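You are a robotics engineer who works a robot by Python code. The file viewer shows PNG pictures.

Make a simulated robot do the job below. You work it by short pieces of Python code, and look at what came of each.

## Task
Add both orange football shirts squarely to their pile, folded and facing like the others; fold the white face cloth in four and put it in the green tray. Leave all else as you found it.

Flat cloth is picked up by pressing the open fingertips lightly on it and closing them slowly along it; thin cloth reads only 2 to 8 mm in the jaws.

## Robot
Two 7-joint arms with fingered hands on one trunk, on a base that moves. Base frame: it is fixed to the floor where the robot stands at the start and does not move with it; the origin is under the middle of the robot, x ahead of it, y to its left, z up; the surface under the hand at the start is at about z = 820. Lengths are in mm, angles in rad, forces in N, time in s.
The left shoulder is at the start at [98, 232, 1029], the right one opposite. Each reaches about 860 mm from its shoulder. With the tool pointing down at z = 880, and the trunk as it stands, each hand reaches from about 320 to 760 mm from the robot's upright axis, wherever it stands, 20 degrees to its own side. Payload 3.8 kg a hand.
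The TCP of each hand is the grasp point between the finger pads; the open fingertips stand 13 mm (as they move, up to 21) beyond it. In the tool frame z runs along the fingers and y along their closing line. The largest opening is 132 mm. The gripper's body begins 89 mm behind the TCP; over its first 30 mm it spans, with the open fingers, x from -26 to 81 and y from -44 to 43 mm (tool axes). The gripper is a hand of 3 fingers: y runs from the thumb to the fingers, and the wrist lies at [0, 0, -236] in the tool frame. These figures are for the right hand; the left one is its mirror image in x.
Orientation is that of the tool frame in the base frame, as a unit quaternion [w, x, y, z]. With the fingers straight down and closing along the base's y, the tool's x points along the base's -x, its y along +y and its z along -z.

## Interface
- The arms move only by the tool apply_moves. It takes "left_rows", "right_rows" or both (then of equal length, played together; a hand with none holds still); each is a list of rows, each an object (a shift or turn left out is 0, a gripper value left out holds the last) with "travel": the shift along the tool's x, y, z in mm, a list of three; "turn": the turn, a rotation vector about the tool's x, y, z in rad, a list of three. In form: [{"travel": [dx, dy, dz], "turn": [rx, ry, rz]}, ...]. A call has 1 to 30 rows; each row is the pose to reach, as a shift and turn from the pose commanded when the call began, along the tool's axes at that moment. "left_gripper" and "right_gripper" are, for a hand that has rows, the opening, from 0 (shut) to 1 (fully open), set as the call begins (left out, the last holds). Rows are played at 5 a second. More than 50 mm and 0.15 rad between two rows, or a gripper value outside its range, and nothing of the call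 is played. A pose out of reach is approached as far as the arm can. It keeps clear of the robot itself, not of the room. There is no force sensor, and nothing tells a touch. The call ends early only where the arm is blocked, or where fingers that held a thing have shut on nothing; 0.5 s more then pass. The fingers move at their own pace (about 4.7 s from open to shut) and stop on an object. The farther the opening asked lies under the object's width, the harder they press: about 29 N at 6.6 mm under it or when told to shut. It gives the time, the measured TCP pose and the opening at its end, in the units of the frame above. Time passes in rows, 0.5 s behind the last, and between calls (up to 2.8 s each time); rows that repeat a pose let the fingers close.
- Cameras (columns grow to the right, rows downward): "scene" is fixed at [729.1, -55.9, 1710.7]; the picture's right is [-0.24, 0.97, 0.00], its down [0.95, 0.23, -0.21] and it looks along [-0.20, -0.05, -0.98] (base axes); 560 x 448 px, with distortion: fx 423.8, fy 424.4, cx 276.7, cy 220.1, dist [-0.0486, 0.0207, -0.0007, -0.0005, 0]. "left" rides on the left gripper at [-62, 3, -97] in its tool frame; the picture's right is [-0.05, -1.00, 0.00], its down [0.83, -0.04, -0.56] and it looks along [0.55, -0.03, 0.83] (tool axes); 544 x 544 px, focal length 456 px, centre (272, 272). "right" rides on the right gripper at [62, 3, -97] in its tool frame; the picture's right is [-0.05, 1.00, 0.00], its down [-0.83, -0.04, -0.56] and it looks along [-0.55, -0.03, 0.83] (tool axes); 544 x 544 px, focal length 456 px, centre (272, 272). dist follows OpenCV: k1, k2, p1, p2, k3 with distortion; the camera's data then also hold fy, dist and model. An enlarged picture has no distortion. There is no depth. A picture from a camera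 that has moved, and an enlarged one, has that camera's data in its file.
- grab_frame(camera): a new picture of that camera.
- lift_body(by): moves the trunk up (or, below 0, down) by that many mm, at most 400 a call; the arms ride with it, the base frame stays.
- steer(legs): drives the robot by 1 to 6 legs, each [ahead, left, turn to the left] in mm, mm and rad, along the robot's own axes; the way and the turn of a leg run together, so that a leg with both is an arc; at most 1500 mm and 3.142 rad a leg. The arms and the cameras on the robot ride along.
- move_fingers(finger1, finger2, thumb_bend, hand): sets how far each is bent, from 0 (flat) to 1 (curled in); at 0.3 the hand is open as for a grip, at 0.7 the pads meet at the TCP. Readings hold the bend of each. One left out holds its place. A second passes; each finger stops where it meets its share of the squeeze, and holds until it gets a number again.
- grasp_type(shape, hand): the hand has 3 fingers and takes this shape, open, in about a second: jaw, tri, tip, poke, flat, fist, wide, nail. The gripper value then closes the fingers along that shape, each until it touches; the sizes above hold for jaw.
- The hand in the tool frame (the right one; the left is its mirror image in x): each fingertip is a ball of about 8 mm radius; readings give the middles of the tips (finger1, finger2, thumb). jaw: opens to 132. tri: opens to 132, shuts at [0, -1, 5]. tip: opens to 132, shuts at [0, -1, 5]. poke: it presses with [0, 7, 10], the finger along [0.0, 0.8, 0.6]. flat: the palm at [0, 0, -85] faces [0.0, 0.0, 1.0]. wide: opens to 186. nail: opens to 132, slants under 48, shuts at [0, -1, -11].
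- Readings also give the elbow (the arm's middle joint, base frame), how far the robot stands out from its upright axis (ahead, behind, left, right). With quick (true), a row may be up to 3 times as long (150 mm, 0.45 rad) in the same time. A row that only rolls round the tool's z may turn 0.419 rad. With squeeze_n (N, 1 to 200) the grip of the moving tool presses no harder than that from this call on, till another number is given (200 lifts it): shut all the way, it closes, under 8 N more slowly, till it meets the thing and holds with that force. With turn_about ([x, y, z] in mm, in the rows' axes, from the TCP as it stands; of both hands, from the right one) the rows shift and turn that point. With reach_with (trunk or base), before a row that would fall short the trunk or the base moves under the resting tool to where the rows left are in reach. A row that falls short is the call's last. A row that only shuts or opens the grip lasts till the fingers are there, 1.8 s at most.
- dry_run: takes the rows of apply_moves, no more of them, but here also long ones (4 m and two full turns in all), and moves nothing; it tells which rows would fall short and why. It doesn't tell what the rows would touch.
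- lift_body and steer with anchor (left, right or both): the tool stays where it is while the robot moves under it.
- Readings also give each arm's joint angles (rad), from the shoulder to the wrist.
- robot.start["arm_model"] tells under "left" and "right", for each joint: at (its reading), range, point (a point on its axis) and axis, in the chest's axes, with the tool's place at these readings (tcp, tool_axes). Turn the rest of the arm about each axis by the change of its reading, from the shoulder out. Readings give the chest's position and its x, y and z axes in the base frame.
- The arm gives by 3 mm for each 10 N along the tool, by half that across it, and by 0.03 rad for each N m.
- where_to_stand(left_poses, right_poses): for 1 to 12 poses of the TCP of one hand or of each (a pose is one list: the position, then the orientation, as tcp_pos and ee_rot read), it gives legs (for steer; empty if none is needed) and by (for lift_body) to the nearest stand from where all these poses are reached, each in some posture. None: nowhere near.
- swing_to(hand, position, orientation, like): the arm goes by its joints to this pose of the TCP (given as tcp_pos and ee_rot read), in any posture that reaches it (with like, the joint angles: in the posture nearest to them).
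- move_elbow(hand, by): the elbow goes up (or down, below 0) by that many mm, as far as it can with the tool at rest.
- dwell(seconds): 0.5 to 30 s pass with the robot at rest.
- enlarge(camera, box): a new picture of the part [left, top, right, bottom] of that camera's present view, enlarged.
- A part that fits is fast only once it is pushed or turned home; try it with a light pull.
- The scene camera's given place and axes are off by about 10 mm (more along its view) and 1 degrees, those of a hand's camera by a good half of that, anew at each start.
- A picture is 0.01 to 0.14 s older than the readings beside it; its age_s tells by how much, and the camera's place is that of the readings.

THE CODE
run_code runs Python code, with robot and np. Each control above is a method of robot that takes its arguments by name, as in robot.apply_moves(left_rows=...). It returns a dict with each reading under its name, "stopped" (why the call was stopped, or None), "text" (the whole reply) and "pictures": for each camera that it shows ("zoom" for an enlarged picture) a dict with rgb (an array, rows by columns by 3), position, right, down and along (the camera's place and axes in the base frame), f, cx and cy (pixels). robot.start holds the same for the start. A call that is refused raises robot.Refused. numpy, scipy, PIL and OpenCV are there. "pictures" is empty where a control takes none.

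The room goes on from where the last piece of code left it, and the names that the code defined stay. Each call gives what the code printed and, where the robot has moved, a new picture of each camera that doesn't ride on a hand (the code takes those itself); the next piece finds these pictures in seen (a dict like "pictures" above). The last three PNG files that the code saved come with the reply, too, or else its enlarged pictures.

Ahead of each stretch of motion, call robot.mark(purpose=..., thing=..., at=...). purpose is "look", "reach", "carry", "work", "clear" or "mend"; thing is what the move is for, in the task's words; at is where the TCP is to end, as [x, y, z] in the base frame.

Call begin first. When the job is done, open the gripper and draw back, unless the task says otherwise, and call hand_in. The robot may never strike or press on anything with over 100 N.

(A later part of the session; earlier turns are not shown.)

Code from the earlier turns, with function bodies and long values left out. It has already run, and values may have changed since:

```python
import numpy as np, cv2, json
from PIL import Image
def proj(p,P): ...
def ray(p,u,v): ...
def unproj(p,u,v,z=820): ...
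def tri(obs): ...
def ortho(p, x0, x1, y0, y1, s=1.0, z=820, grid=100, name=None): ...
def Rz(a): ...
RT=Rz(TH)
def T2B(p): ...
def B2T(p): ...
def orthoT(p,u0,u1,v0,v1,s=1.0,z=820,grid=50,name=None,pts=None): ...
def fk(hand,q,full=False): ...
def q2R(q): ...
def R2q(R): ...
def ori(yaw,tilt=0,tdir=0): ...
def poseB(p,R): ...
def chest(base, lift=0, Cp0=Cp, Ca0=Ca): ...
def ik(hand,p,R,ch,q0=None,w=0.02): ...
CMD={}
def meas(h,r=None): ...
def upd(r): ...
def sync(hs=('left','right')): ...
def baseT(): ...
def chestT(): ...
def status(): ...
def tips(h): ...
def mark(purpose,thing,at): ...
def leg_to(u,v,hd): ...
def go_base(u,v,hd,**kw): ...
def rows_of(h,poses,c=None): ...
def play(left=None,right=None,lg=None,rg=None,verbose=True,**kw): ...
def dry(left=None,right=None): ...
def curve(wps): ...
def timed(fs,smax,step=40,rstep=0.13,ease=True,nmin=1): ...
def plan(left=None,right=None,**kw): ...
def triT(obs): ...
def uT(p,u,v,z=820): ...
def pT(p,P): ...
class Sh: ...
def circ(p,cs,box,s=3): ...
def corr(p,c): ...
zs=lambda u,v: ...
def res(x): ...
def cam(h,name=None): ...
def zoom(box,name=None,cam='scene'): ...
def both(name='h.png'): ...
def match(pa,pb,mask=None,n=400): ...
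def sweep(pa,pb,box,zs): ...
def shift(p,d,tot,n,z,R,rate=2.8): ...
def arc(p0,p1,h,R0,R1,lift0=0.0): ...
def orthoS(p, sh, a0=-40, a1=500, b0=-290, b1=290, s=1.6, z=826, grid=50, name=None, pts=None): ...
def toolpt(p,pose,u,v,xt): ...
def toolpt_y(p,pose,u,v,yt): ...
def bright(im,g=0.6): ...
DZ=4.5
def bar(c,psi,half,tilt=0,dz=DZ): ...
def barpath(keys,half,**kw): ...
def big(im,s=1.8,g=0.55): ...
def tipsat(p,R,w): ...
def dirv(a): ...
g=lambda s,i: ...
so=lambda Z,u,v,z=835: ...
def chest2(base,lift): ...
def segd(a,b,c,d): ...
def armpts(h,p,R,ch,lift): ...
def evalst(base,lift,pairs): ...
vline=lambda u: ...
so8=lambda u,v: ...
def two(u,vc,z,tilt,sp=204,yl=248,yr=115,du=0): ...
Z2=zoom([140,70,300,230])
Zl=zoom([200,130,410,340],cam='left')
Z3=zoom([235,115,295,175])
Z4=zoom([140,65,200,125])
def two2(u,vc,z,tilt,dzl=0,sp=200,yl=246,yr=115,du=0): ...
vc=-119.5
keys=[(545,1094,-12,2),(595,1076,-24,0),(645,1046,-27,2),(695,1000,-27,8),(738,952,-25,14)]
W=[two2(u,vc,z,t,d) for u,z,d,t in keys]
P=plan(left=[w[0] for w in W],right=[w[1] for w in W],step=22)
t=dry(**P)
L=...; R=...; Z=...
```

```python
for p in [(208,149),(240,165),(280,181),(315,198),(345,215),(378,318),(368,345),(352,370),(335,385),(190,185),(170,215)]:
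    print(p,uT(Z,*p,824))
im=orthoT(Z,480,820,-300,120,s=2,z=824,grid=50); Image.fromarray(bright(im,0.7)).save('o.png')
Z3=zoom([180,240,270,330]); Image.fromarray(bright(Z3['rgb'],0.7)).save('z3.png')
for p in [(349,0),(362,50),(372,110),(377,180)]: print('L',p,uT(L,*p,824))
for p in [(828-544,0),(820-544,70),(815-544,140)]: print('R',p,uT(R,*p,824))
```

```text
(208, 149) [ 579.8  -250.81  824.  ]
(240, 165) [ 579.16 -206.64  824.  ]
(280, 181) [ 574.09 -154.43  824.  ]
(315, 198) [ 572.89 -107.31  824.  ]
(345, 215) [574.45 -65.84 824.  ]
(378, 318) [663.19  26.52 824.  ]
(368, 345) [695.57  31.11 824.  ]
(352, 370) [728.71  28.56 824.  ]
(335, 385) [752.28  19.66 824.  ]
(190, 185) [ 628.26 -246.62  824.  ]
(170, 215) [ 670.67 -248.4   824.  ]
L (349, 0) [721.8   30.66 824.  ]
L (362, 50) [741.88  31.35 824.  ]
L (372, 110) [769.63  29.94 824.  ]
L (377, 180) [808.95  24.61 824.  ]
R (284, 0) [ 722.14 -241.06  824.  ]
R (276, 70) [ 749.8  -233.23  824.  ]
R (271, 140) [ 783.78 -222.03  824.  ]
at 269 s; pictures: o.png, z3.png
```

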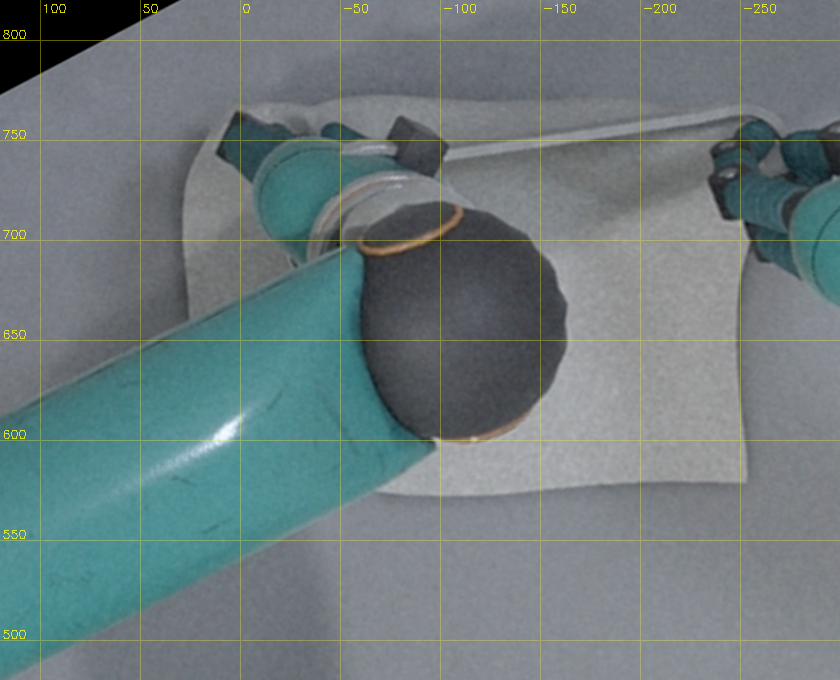

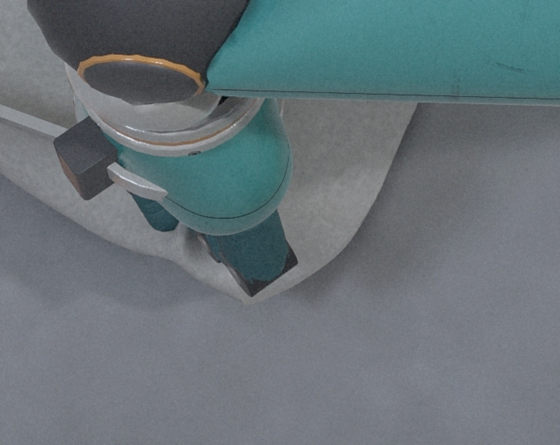

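```python
def pr(ul,zl,ur,zr,vr,tilt,sp=198,yl=246,yr=115):
    return (np.array([ul,vr+sp,zl]),ori(yl,tilt,0)),(np.array([ur,vr,zr]),ori(yr,tilt,0))
W=[pr(700,926,692,940,-224,14),pr(665,909,648,918,-229,14),pr(632,882,608,884,-233,14),pr(606,861,580,857,-235,14)]
P=plan(left=[w[0] for w in W],right=[w[1] for w in W],step=20)
t=dry(**P)
if 'every row is in reach' in t:
    mark('work','white face cloth',W[-1][1][0])
    play(**P)
    L,R=both('h.png')
    Z=zoom([100,110,300,310]); Image.fromarray(bright(Z['rgb'],0.7)).save('z.png')
    im=orthoT(Z,480,820,-300,120,s=2,z=828,grid=50); Image.fromarray(bright(im,0.7)).save('o.png')
```

```text
every row is in reach
left fingertips at the last pose, as now bent (base frame): [[570.0, -175.0, 854.0], [588.0, -190.0, 860.0], [586.0, -173.0, 859.0]]
right fingertips at the last pose, as now bent (base frame): [[497.0, -374.0, 854.0], [519.0, -355.0, 852.0], [509.0, -371.0, 856.0]]
t 271.8 stopped None base [173.74 -68.02   0.01] chest [ 170.07  -70.67 1171.2 ]
left [606.14 -36.67 861.9 ] err [0.14 0.33 0.9 ] rot err [ 0.06  0.38 -0.05] w 0.0 bend [0.72, 0.72, 0.69] q [ 1.61  0.68 -1.49  1.92 -1.94  1.35  2.79]
right [ 580.13 -233.87  857.5 ] err [0.13 1.13 0.5 ] rot err [-0.01  0.13  0.24] w 0.0 bend [0.76, 0.69, 0.72] q [ 1.3   1.07 -1.28  2.21  1.08 -1.41 -0.55]
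at 272 s; pictures: scene, h.png, z.png, o.png
```

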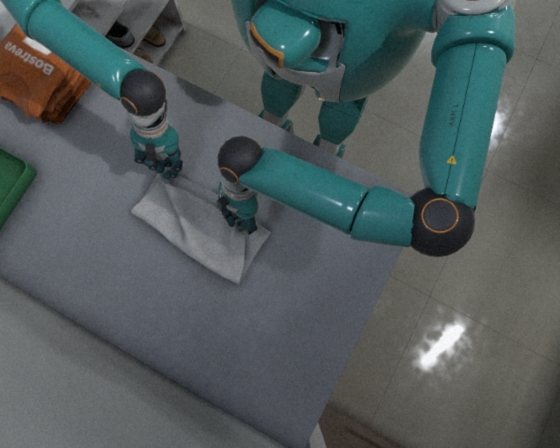

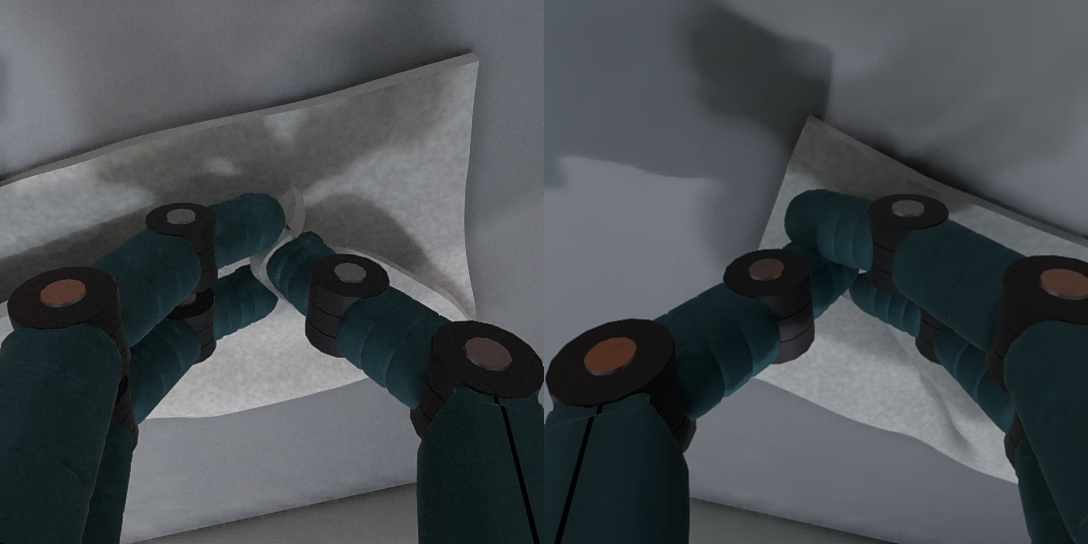

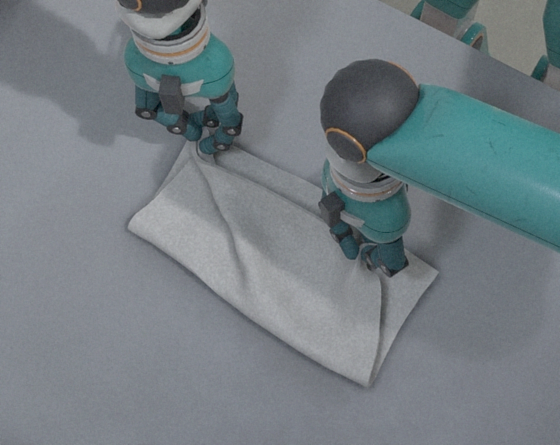

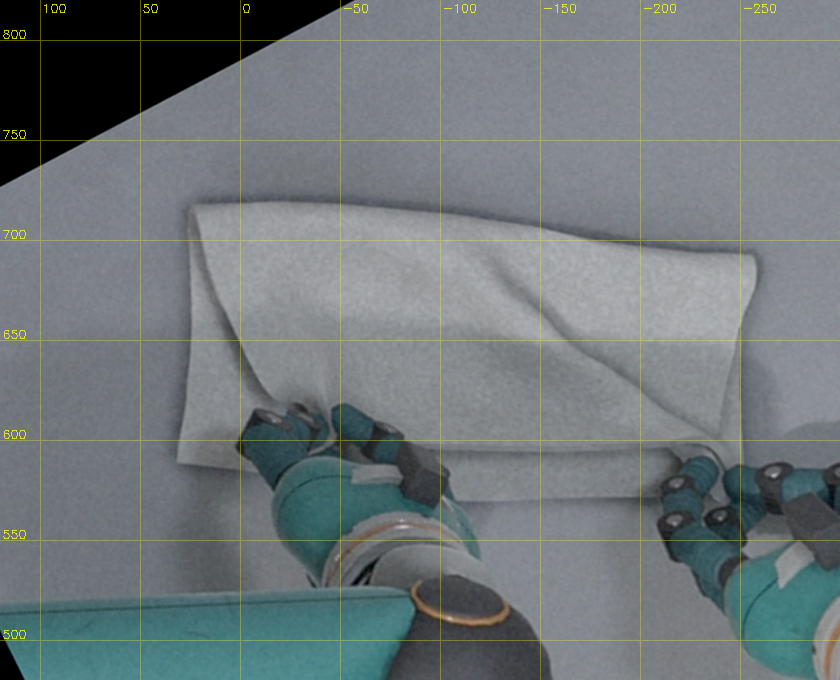

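```python
Z4=zoom([125,155,215,245]); Image.fromarray(bright(Z4['rgb'],0.7)).save('z4.png')
Z3=zoom([200,200,290,290]); Image.fromarray(bright(Z3['rgb'],0.7)).save('z3.png')
Zr=zoom([190,200,544,544],cam='right'); Zl=zoom([200,150,544,494],cam='left')
Image.fromarray(np.hstack([bright(Zl['rgb'],0.8),bright(Zr['rgb'],0.8)])).save('zr.png')
```

```text
at 272 s; pictures: z4.png, z3.png, zr.png
```

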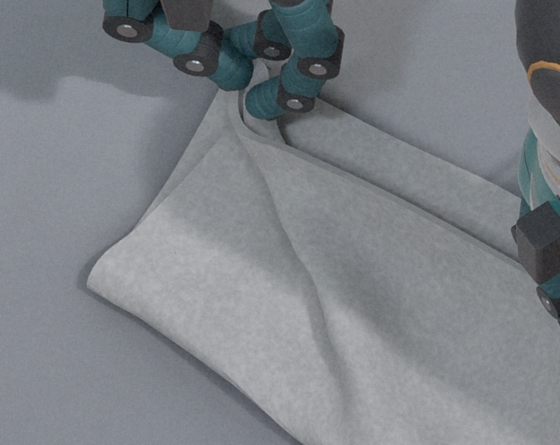

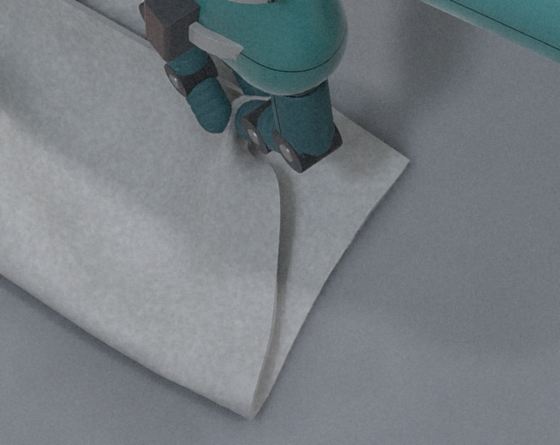

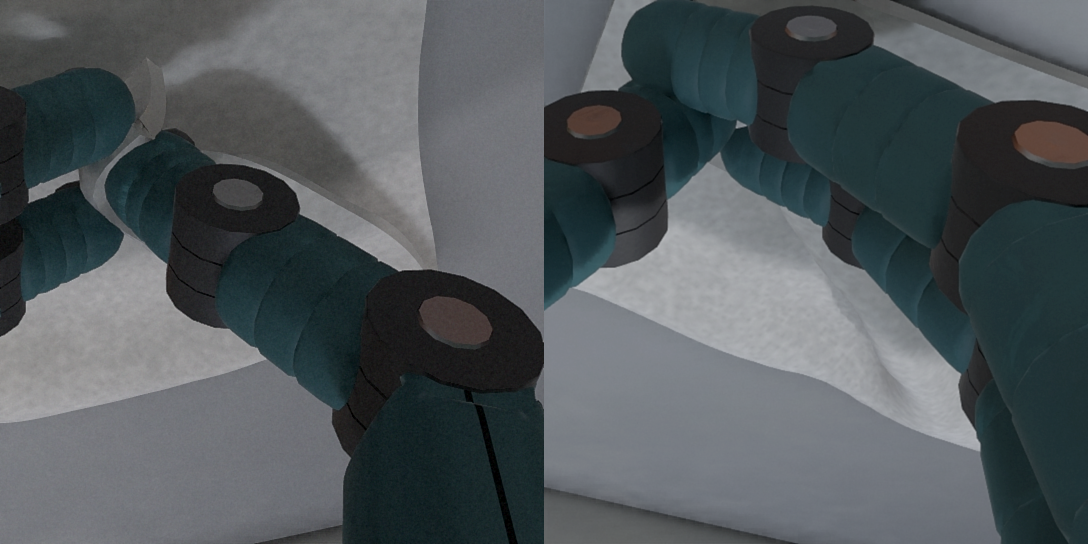

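```python
def rayT(p,x,y):
    a=uT(p,x,y,824); o=RT.T@p['position']; d=a-o; return o,d/np.linalg.norm(d)
fold=lambda v:np.interp(v,[-258,-200,-150,-100,-50,0,22],[692,697,706,714,718,719,718])
def sil(p,pts):
    for x,y in pts:
        o,d=rayT(p,x,y); t=np.linspace(50,500,2000); X=o+t[:,None]*d
        k=np.argmin(abs(X[:,0]-(fold(X[:,1])-7))); print((x,y),X[k])
sil(Zr,[(575-544,288),(650-544,318),(740-544,358),(810-544,378),(880-544,418),(970-544,450)])
sil(Zl,[(0,422),(100,408),(200,380),(265,360)])
print('free edge R',[uT(R,x-544,y,824) for x,y in[(811,118),(880,155),(960,197),(1080,245),(785,185),(760,245)]])
print('free edge L',[uT(L,x,y,824) for x,y in[(478,62),(400,80),(300,106),(200,128),(100,155),(2,188),(466,200),(475,310)]])
```

```text
(31, 288) [ 687.31 -231.39  835.64]
(106, 318) [ 689.5  -206.63  837.19]
(196, 358) [ 694.78 -173.84  839.18]
(266, 378) [ 699.63 -145.87  836.85]
(336, 418) [ 704.35 -116.37  841.69]
(426, 450) [708.85 -76.19 842.3 ]
(0, 422) [ 706.06 -105.69  844.56]
(100, 408) [708.97 -74.6  846.85]
(200, 380) [711.08 -44.21 845.16]
(265, 360) [711.46 -24.76 844.06]
free edge R [array([ 565.39, -252.74,  824.  ]), array([ 567.65, -230.5 ,  824.  ]), array([ 570.28, -201.94,  824.  ]), array([ 569.74, -156.99,  824.  ]), array([ 589.59, -251.97,  824.  ]), array([ 617.98, -251.62,  824.  ])]
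free edge L [array([594.69,  35.51, 824.  ]), array([591.2 ,  14.33, 824.  ]), array([587.42, -13.96, 824.  ]), array([582.33, -43.01, 824.  ]), array([578.46, -74.04, 824.  ]), array([ 576.34, -107.8 ,  824.  ]), array([643.88,  29.77, 824.  ]), array([713.03,  30.33, 824.  ])]
at 272 s; pictures: none, as the robot has not moved
```

```python
W=[((np.array([598,-26,858.]),ori(246,14,0)),(np.array([562,-222,855.]),ori(115,14,0))),
   ((np.array([592,-20,851.]),ori(246,14,0)),(np.array([552,-216,845.]),ori(115,14,0)))]
P=plan(left=[w[0] for w in W],right=[w[1] for w in W],step=9)
mark('work','white face cloth',W[-1][1][0])
play(**P)
L,R=both('h.png')
Z=zoom([110,130,290,310]); Image.fromarray(bright(Z['rgb'],0.7)).save('z.png')
im=orthoT(Z,480,820,-300,120,s=2,z=828,grid=50); Image.fromarray(bright(im,0.7)).save('o.png')
```

```text
t 273.6 stopped None base [173.74 -68.02   0.01] chest [ 169.97  -70.7  1171.2 ]
left [592.34 -19.47 852.2 ] err [0.34 0.53 1.2 ] rot err [0.05 0.38 0.06] w 0.0 bend [0.72, 0.72, 0.69] q [ 1.58  0.73 -1.51  1.99 -1.98  1.35  2.81]
right [ 551.66 -215.22  845.6 ] err [-0.34  0.78  0.6 ] rot err [0.02 0.02 0.25] w 0.0 bend [0.76, 0.69, 0.72] q [ 1.27  1.01 -1.31  2.28  1.02 -1.45 -0.44]
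at 274 s; pictures: scene, h.png, z.png, o.png
```

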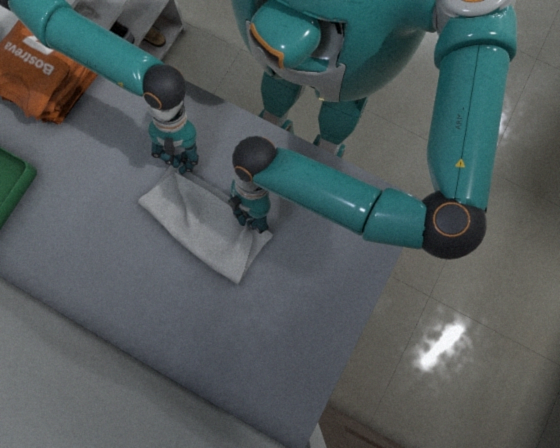

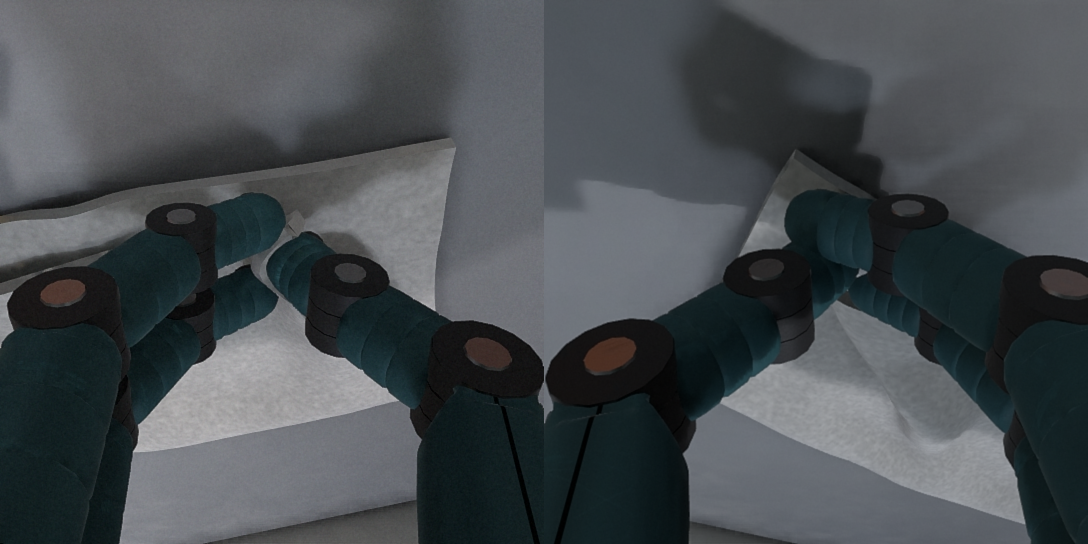

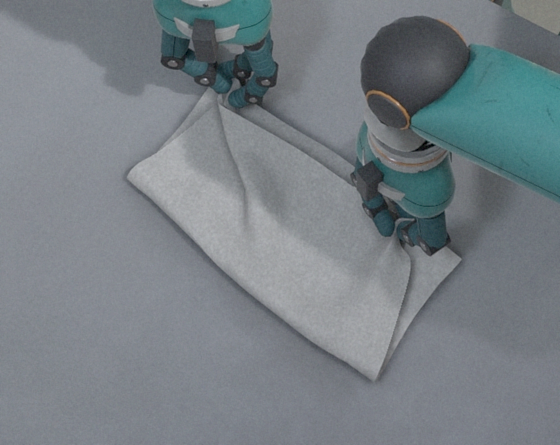

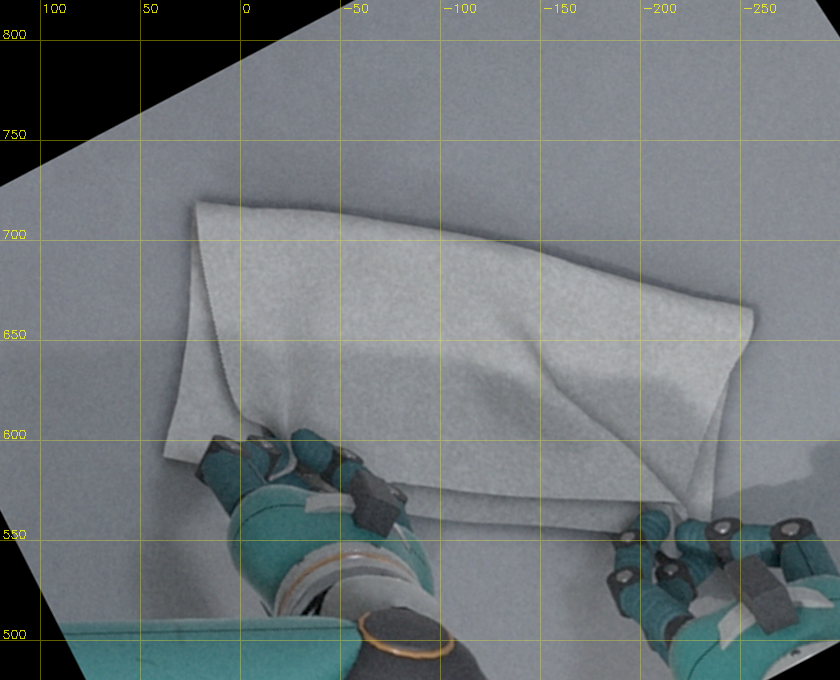

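```python
pl,Rl=CMD['left']; pr_,Rr=CMD['right']
mark('clear','white face cloth',pr_+[0,0,100])
l=[(pl+[0,0,z],Rl) for z in (-1,-2,-2,-1,2,7,16,30,50,72,90,100)]
r=[(pr_+[0,0,z],Rr) for z in (-1,-2,-2,-1,2,7,16,30,50,72,90,100)]
play(left=l,right=r,lg=36,rg=36)
L,R=both('h.png')
Z=zoom([110,130,290,310]); Image.fromarray(bright(Z['rgb'],0.7)).save('z.png')
im=orthoT(Z,480,820,-300,120,s=2,z=828,grid=50); Image.fromarray(bright(im,0.7)).save('o.png')
```

```text
t 276.4 stopped None base [173.74 -68.02   0.01] chest [ 169.75  -70.65 1171.3 ]
left [592.1  -19.32 952.3 ] err [0.1  0.68 1.3 ] rot err [ 0.05  0.16 -0.16] w 37.4 bend [0.59, 0.59, 0.58] q [ 1.73  0.81 -1.38  2.05 -1.76  1.46  2.78]
right [ 551.54 -215.97  945.3 ] err [-0.46  0.03  0.3 ] rot err [-0.12  0.09  0.23] w 36.0 bend [0.59, 0.59, 0.59] q [ 1.46  1.09 -1.16  2.34  1.31 -1.56 -0.44]
at 276 s; pictures: scene, h.png, z.png, o.png
```

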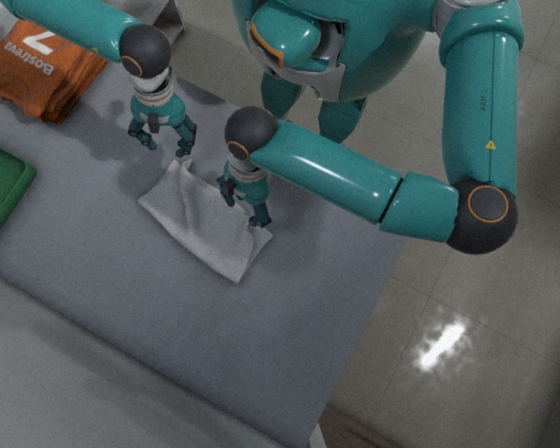

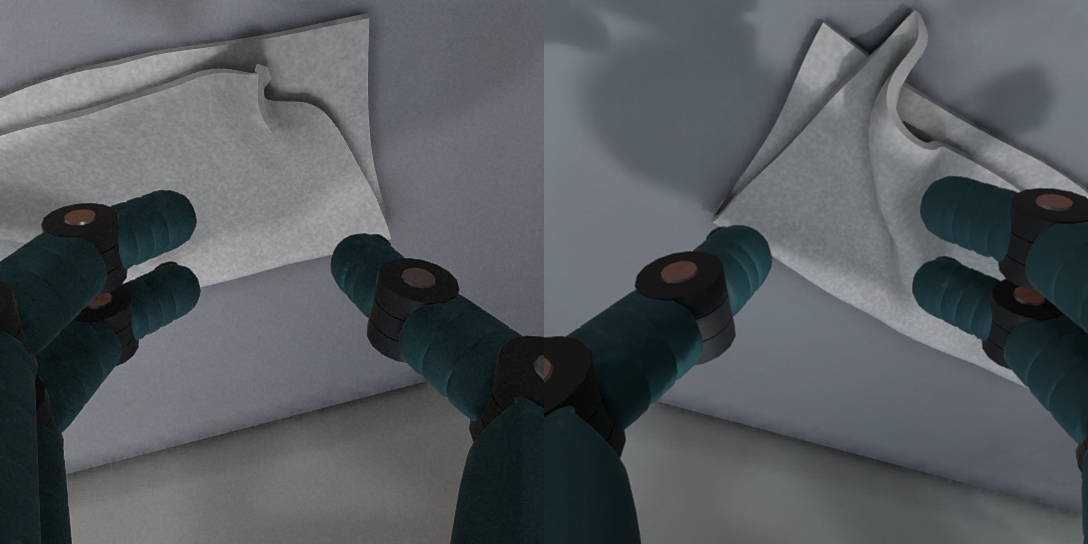

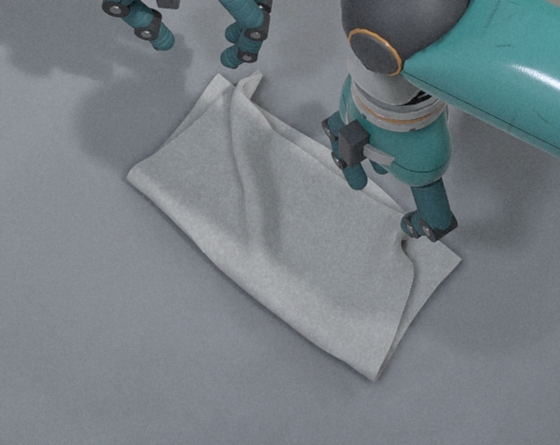

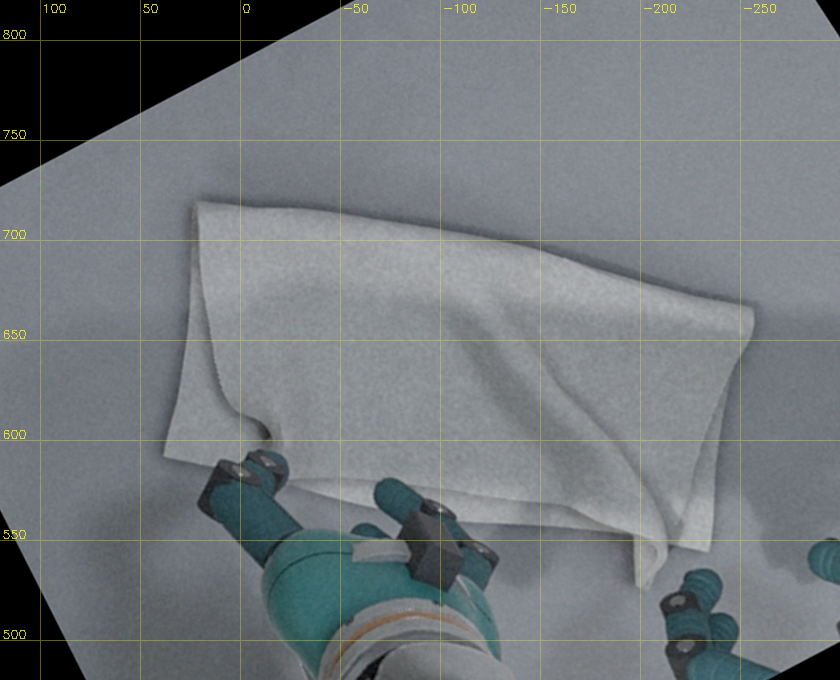

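```python
Zl=zoom([170,0,410,240],cam='left'); Zr=zoom([200,0,440,240],cam='right')
Image.fromarray(np.hstack([bright(Zl['rgb'],0.8),bright(Zr['rgb'],0.8)])).save('zr.png')
a=orthoT(L,500,740,-130,70,s=3,z=828,grid=25); b=orthoT(R,500,740,-290,-90,s=3,z=828,grid=25)
Image.fromarray(bright(np.hstack([a,b]),0.8)).save('o.png')
Z4=zoom([150,140,220,210]); Z3=zoom([210,190,280,260])
Image.fromarray(bright(np.hstack([Z4['rgb'],Z3['rgb']]),0.7)).save('z4.png')
```

```text
at 276 s; pictures: zr.png, o.png, z4.png
```

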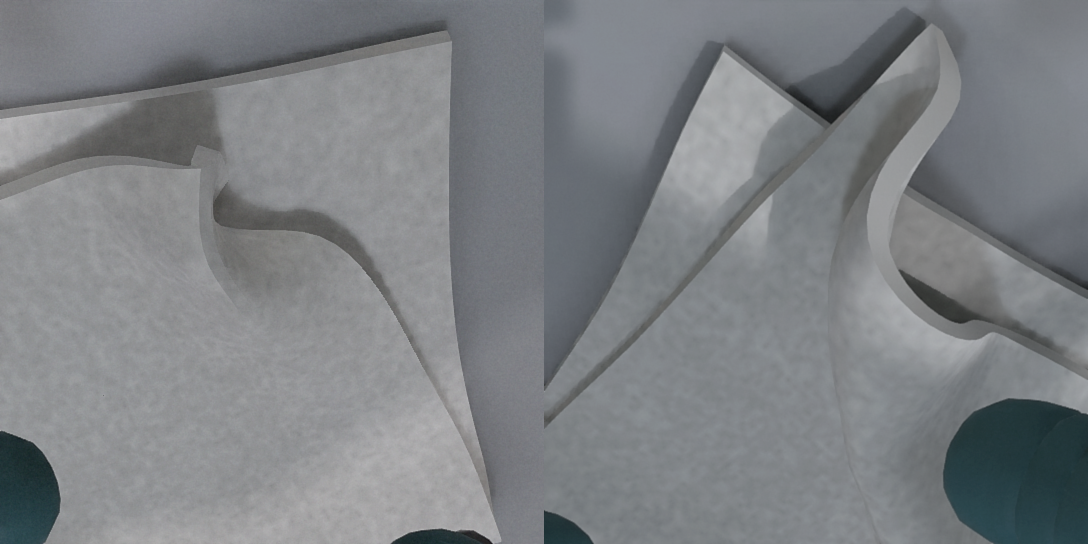

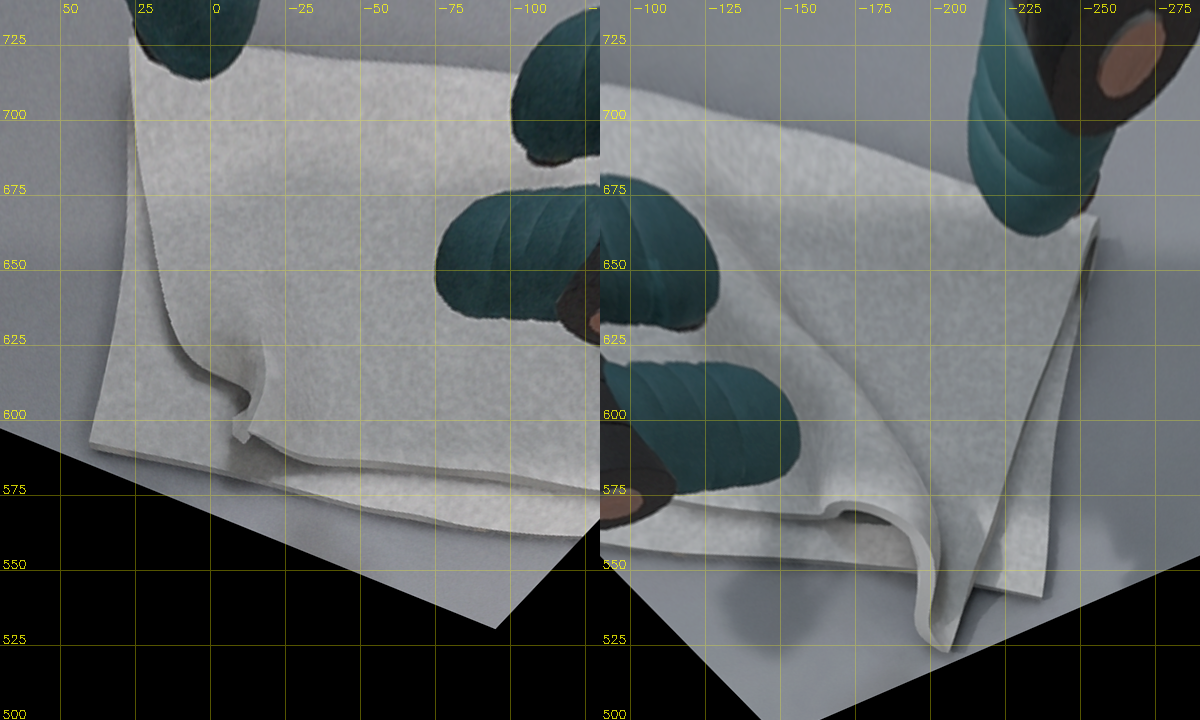

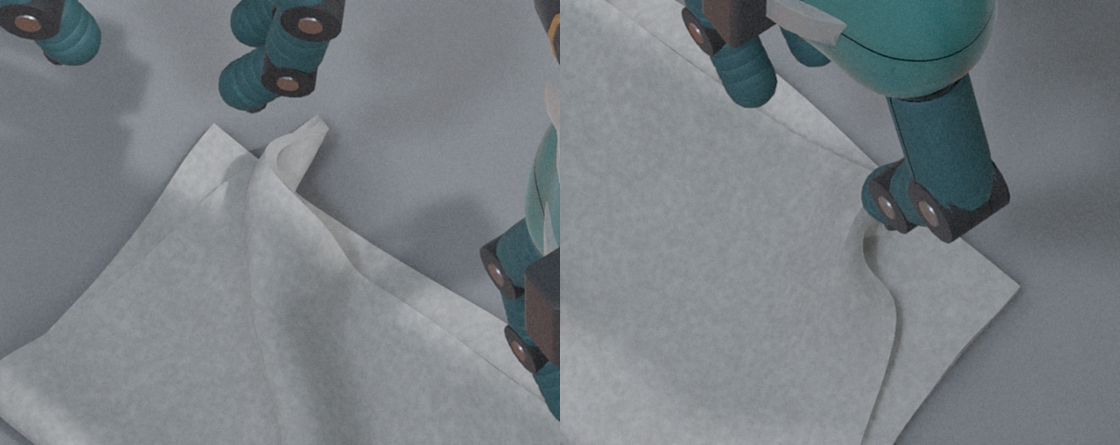

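```python
L0,R0,Zl0,Zr0=L,R,Zl,Zr
W=[((np.array([590,-10,878.]),ori(247,0,0)),(np.array([534,-203,872.]),ori(105,0,0)))]
P=plan(left=[w[0] for w in W],right=[w[1] for w in W],step=25)
t=dry(**P)
if 'every row is in reach' in t:
    mark('mend','white face cloth',W[-1][1][0])
    play(**P)
    L,R=both('h.png')
    Zl=zoom([170,60,410,300],cam='left'); Zr=zoom([170,60,410,300],cam='right')
    Image.fromarray(np.hstack([bright(Zl['rgb'],0.8),bright(Zr['rgb'],0.8)])).save('zr.png')
```

```text
every row is in reach
left fingertips at the last pose, as now bent (base frame): [[545.0, -163.0, 874.0], [565.0, -178.0, 874.0], [587.0, -127.0, 875.0]]
right fingertips at the last pose, as now bent (base frame): [[458.0, -298.0, 867.0], [482.0, -298.0, 867.0], [471.0, -351.0, 868.0]]
t 278.1 stopped None base [173.74 -68.02   0.01] chest [ 169.95  -70.6  1171.2 ]
left [590.57  -9.3  879.6 ] err [0.57 0.7  1.6 ] rot err [-0.22  0.13 -0.18] w 37.4 bend [0.59, 0.59, 0.58] q [ 1.6   0.76 -1.43  1.84 -1.64  1.38  2.58]
right [ 534.15 -202.64  871.8 ] err [ 0.15  0.36 -0.2 ] rot err [0.08 0.14 0.06] w 36.0 bend [0.59, 0.59, 0.59] q [ 1.34  0.98 -1.23  2.16  1.38 -1.51 -0.37]
at 278 s; pictures: scene, h.png, zr.png
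```

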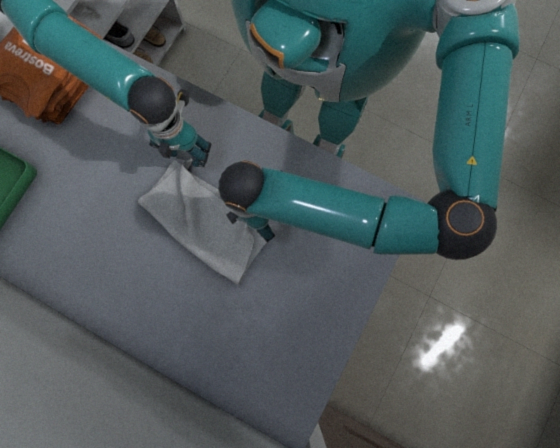

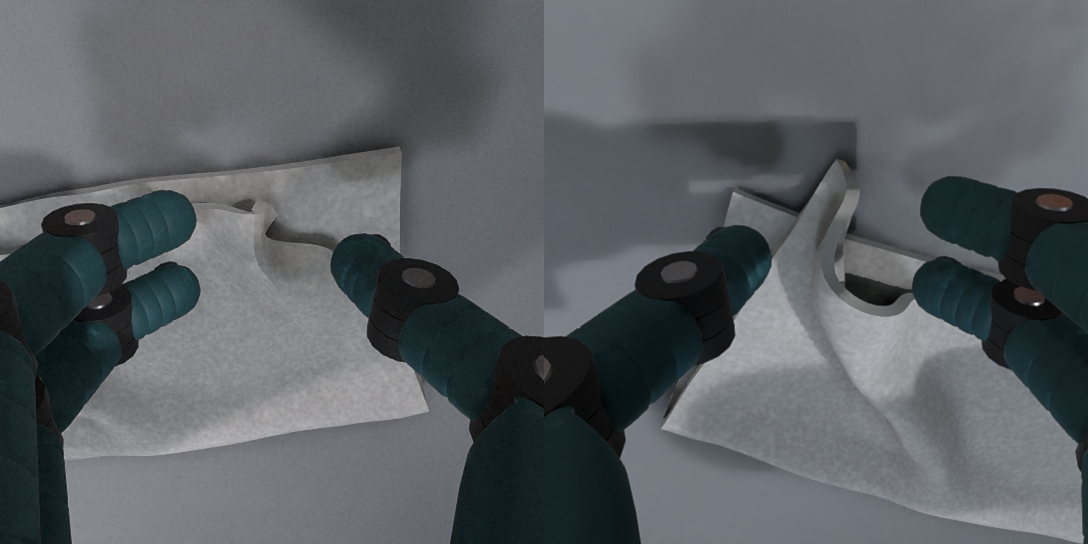

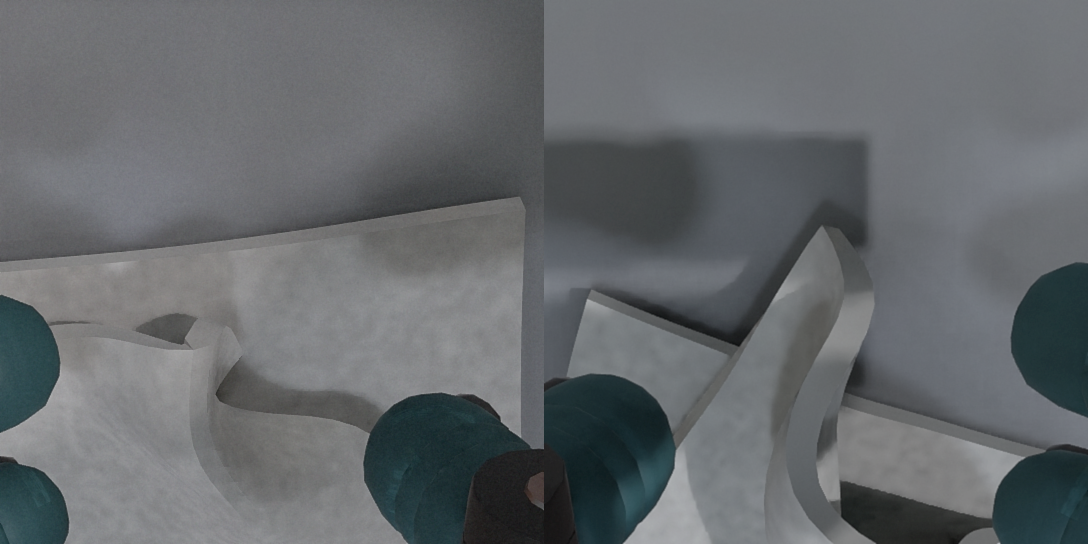

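```python
print('L low corner',triT([(Zl0,452,42),(Zl,525,208)]))
print('L spike',triT([(Zl0,198,168),(Zl,191,349)]))
print('L spike2',triT([(Zl0,197,146),(Zl,198,319)]))
print('L notch',triT([(Zl0,214,215),(Zl,217,396)]))
print('L ridge end',triT([(Zl0,236,305),(Zl,236,510)]))
print('R low corner',triT([(Zr0,723-544,47),(Zr,588-544,300)]))
print('R tip',triT([(Zr0,932-544,25),(Zr,825-544,227)]))
print('R cross',triT([(Zr0,830-544,126),(Zr,737-544,350)]))
print('R fin',triT([(Zr0,945-544,125),(Zr,852-544,365)]))
print('R fin2',triT([(Zr0,868-544,235),(Zr,788-544,470)]))
print('R fin end',triT([(R0,930-544,148),(R,893-544,316)]))
print(tips('left'),tips('right'))
```

```text
L low corner (array([569.92,  31.56, 885.72]), [array([-0.1,  0.2]), array([-0. , -0.1])])
L spike (array([585.12,  -9.74, 856.98]), [array([1.8, 3.1]), array([-2.3, -3.7])])
L spike2 (array([586.52,  -9.61, 844.76]), [array([1.6, 3.2]), array([-2. , -3.7])])
L notch (array([599.25, -11.4 , 845.44]), [array([1. , 1.5]), array([-1.3, -1.7])])
L ridge end (array([610.54, -12.53, 859.66]), [array([0.8, 0.8]), array([-1.1, -1. ])])
R low corner (array([ 540.35, -236.74,  830.67]), [array([1.7, 5.2]), array([-3.3, -5. ])])
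R tip (array([ 522.27, -205.8 ,  831.91]), [array([1.2, 3.2]), array([-2.2, -3. ])])
R cross (array([ 544.95, -213.68,  828.9 ]), [array([0.8, 1.7]), array([-1.4, -1.6])])
R fin (array([ 524.51, -203.97,  867.64]), [array([3.8, 5.1]), array([-6.5, -5. ])])
R fin2 (array([ 549.54, -204.19,  853.3 ]), [array([-2.3, -3.3]), array([3.9, 3.4])])
R fin end (array([ 554.3 , -182.14,  864.39]), [array([0.2, 0.2]), array([-0.3, -0.1])])
[[570.04 -28.27 874.32]
 [591.48 -37.89 874.51]
 [601.75  16.57 875.78]] [[ 515.78 -180.96  867.48]
 [ 539.24 -174.64  866.13]
 [ 541.8  -229.15  867.64]]
at 278 s; pictures: none, as the robot has not moved
```

```python
print('L low corner',triT([(Zl0,452,42),(Z3,1019-560,287)]))
print('L notch',triT([(Zl0,214,215),(Z3,863-560,245)]))
print('L ridge end',triT([(Zl0,236,305),(Z3,845-560,258)]))
print('L bend',triT([(Zl0,350,252),(Z3,893-560,295)]))
print('R low corner',triT([(Zr0,723-544,47),(Z4,214,124)]))
print('R tip',triT([(Zr0,932-544,25),(Z4,322,117)]))
print('R fin',triT([(Zr0,880-544,215),(Z4,272,165)]))
print('R fin',triT([(Zr0,935-544,125),(Z4,283,143)]))
print('R fin end',triT([(Zr0,990-544,333),(Z4,358,272)]))
for z in (830,840,850): print(z,uT(Zl,198,319,z),uT(Zl,191,349,z),uT(Zl,217,396,z),uT(Zl,195,430,z),'|',uT(Zr,825-544,227,z),uT(Zr,855-544,320,z),uT(Zr,800-544,450,z))
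print('ref',uT(Zl,525,208,824),uT(Zr,588-544,300,824))
```

```text
L low corner (array([592.8 ,  39.67, 830.21]), [array([-3.4,  3.5]), array([2.3, 0.2])])
L notch (array([605.13, -13.14, 832.43]), [array([-1.6,  1.1]), array([0.9, 0.5])])
L ridge end (array([614.37, -13.54, 852.66]), [array([-0.6,  0.4]), array([0.2, 0.2])])
L bend (array([616.58,   8.03, 846.97]), [array([-12.2,   8.5]), array([8.2, 2.5])])
R low corner (array([ 543.13, -236.75,  819.94]), [array([ 0.9, -0.3]), array([-0.6,  0.1])])
R tip (array([ 523.94, -203.93,  822.05]), [array([ 2.6, -1.4]), array([-1.4,  0.5])])
R fin (array([ 550.6 , -201.65,  843.5 ]), [array([-5.,  2.]), array([ 2.7, -0.6])])
R fin (array([ 537.87, -201.83,  837.77]), [array([-26.5,  13.2]), array([13.5, -4.6])])
R fin end (array([ 568.54, -163.08,  827.96]), [array([ 5.1, -2. ]), array([-3.2,  1. ])])
830 [593.39 -12.4  830.  ] [597.93 -15.4  830.  ] [607.53 -14.51 830.  ] [612.42 -20.37 830.  ] | [ 523.28 -205.16  830.  ] [ 536.08 -197.46  830.  ] [ 559.82 -200.26  830.  ]
840 [589.16 -10.47 840.  ] [593.41 -13.27 840.  ] [602.38 -12.44 840.  ] [606.94 -17.91 840.  ] | [ 519.83 -206.39  840.  ] [ 531.71 -199.24  840.  ] [ 553.75 -201.84  840.  ]
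850 [584.94  -8.54 850.  ] [588.89 -11.14 850.  ] [597.22 -10.37 850.  ] [601.46 -15.46 850.  ] | [ 516.37 -207.62  850.  ] [ 527.34 -201.02  850.  ] [ 547.68 -203.43  850.  ]
ref [596.02  41.04 824.  ] [ 544.19 -236.84  824.  ]
at 278 s; pictures: none, as the robot has not moved
```

```python
Rl=ori(250,0,0); Rr=ori(103,0,0)
pl=np.array([594.,-12.5,843.5]); pr_=np.array([534.,-203,837.])
mark('mend','white face cloth',pr_)
P=plan(left=[(pl,Rl)],right=[(pr_,Rr)],step=10)
play(lg=20,rg=21,**P)
L,R=both('h.png')
```

```text
t 279.7 stopped None base [173.74 -68.02   0.01] chest [ 170.04  -70.58 1171.2 ]
left [594.39 -11.86 844.7 ] err [0.39 0.64 1.2 ] rot err [-0.23  0.01 -0.03] w 20.9 bend [0.64, 0.64, 0.63] q [ 1.55  0.72 -1.46  1.79 -1.7   1.34  2.62]
right [ 534.13 -202.13  837.  ] err [0.13 0.87 0.  ] rot err [0.08 0.14 0.23] w 21.2 bend [0.64, 0.64, 0.64] q [ 1.28  0.95 -1.27  2.12  1.29 -1.47 -0.35]
at 280 s; pictures: scene, h.png
```

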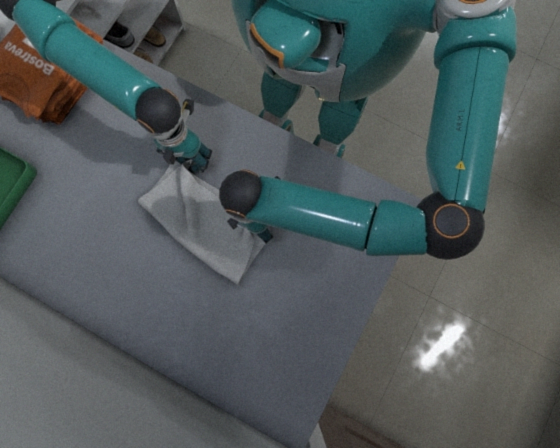

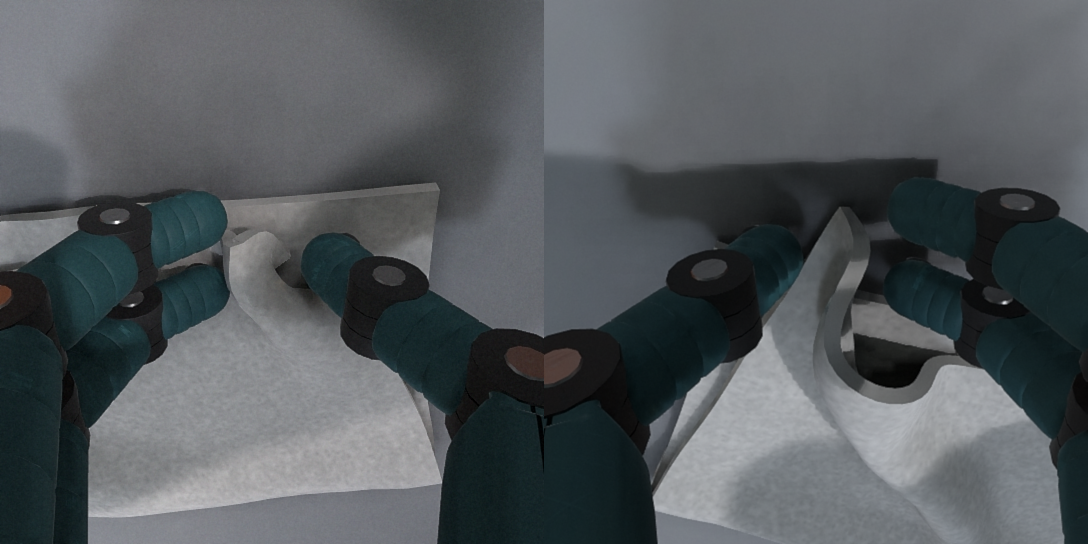

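```python
l=[(pl+[0,0,z],Rl) for z in (-0.5,-1,-1,-1,0,4,10)]
r=[(pr_+[0,0,z],Rr) for z in (0,0,0,0,1,5,12)]
play(left=l,right=r,lg=0,rg=0)
L,R=both('h.png')
```

```text
t 282.9 stopped None base [173.74 -68.02   0.01] chest [ 170.07  -70.67 1171.2 ]
left [594.07 -11.84 855.1 ] err [0.07 0.66 1.6 ] rot err [-0.23  0.01 -0.03] w 0.0 bend [0.73, 0.71, 0.7] q [ 1.57  0.73 -1.45  1.8  -1.68  1.36  2.63]
right [ 533.72 -202.12  848.7 ] err [-0.28  0.88 -0.3 ] rot err [0.08 0.14 0.23] w 0.0 bend [0.74, 0.7, 0.7] q [ 1.3   0.96 -1.25  2.14  1.32 -1.49 -0.35]
at 283 s; pictures: scene, h.png
```

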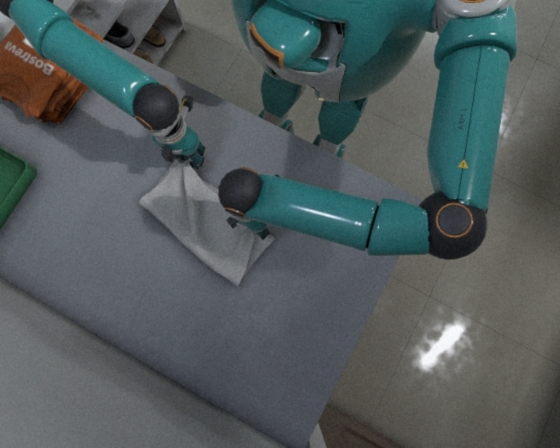

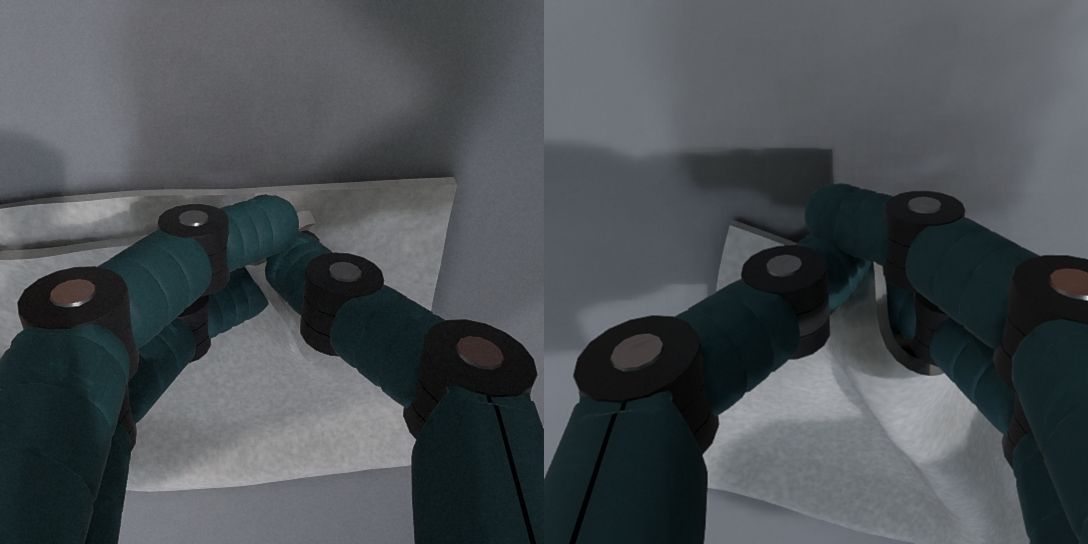

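```python
print('L',[np.round(uT(L,x,y,824),1) for x,y in[(455,184),(350,190),(200,196),(100,202),(2,210),(435,300)]])
print('R',[np.round(uT(R,x-544,y,824),1) for x,y in[(730,226),(790,246),(716,300)]])
Z=zoom([110,130,290,310]); 
im=orthoT(Z,480,820,-300,120,s=2,z=828,grid=50); Image.fromarray(bright(im,0.7)).save('o.png')
```

```text
L [array([601.7,  48.9, 824. ]), array([594.1,  17.3, 824. ]), array([582.2, -28.3, 824. ]), array([574.7, -59.5, 824. ]), array([568. , -90.9, 824. ]), array([645.7,  38.3, 824. ])]
R [array([ 543.3, -234.6,  824. ]), array([ 546.9, -215.6,  824. ]), array([ 572.3, -237. ,  824. ])]
at 283 s; pictures: o.png
```

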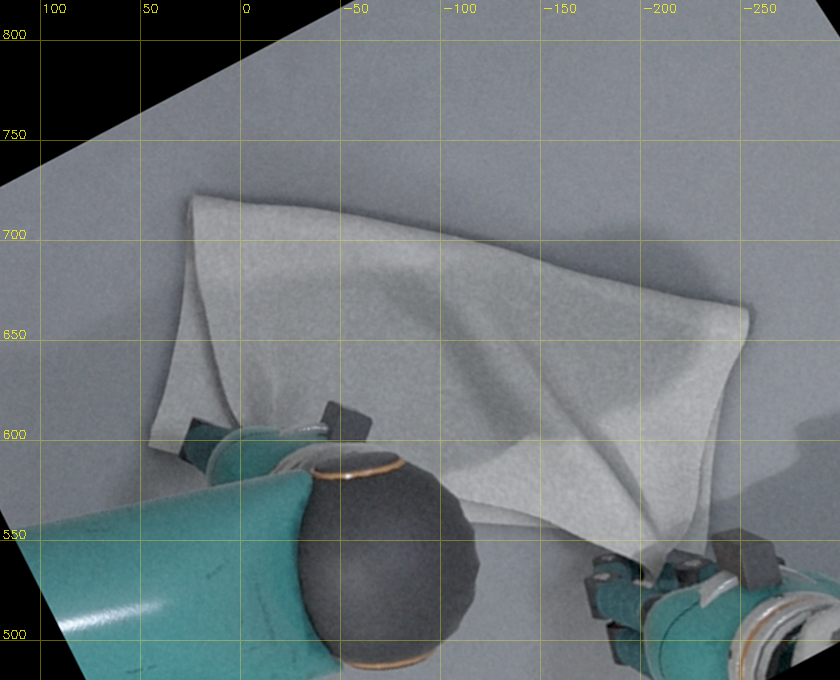

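```python
W=[((np.array([594,10,871.]),ori(235,0,0)),(np.array([540,-212,865.]),ori(122,0,0))),
   ((np.array([592,29,854.]),ori(215,0,0)),(np.array([543,-221,847.]),ori(145,0,0)))]
P=plan(left=[w[0] for w in W],right=[w[1] for w in W],step=12,rstep=0.11)
t=dry(**P)
if 'every row is in reach' in t:
    mark('mend','white face cloth',W[-1][0][0])
    play(**P)
    L,R=both('h.png')
    Z=zoom([110,130,290,310]); Image.fromarray(bright(Z['rgb'],0.7)).save('z.png')
    im=orthoT(Z,480,820,-300,120,s=2,z=828,grid=50); Image.fromarray(bright(im,0.7)).save('o.png')
```

```text
every row is in reach
left fingertips at the last pose, as now bent (base frame): [[578.0, -101.0, 851.0], [582.0, -125.0, 849.0], [589.0, -110.0, 851.0]]
right fingertips at the last pose, as now bent (base frame): [[467.0, -352.0, 843.0], [479.0, -330.0, 841.0], [476.0, -345.0, 843.0]]
t 285.3 stopped None base [173.74 -68.02   0.01] chest [ 170.45  -70.99 1170.3 ]
left [591.88  26.03 856.9 ] err [-0.12 -2.97  2.9 ] rot err [-0.54  0.2  -0.26] w 0.0 bend [0.74, 0.71, 0.7] q [ 1.55  0.85 -1.45  1.88 -1.67  1.33  1.97]
right [ 543.28 -217.59  847.9 ] err [0.28 3.41 0.9 ] rot err [ 0.22 -0.12  0.27] w 0.0 bend [0.74, 0.7, 0.7] q [ 1.34  1.02 -1.31  2.13  1.34 -1.42 -1.12]
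at 285 s; pictures: scene, h.png, z.png, o.png
```

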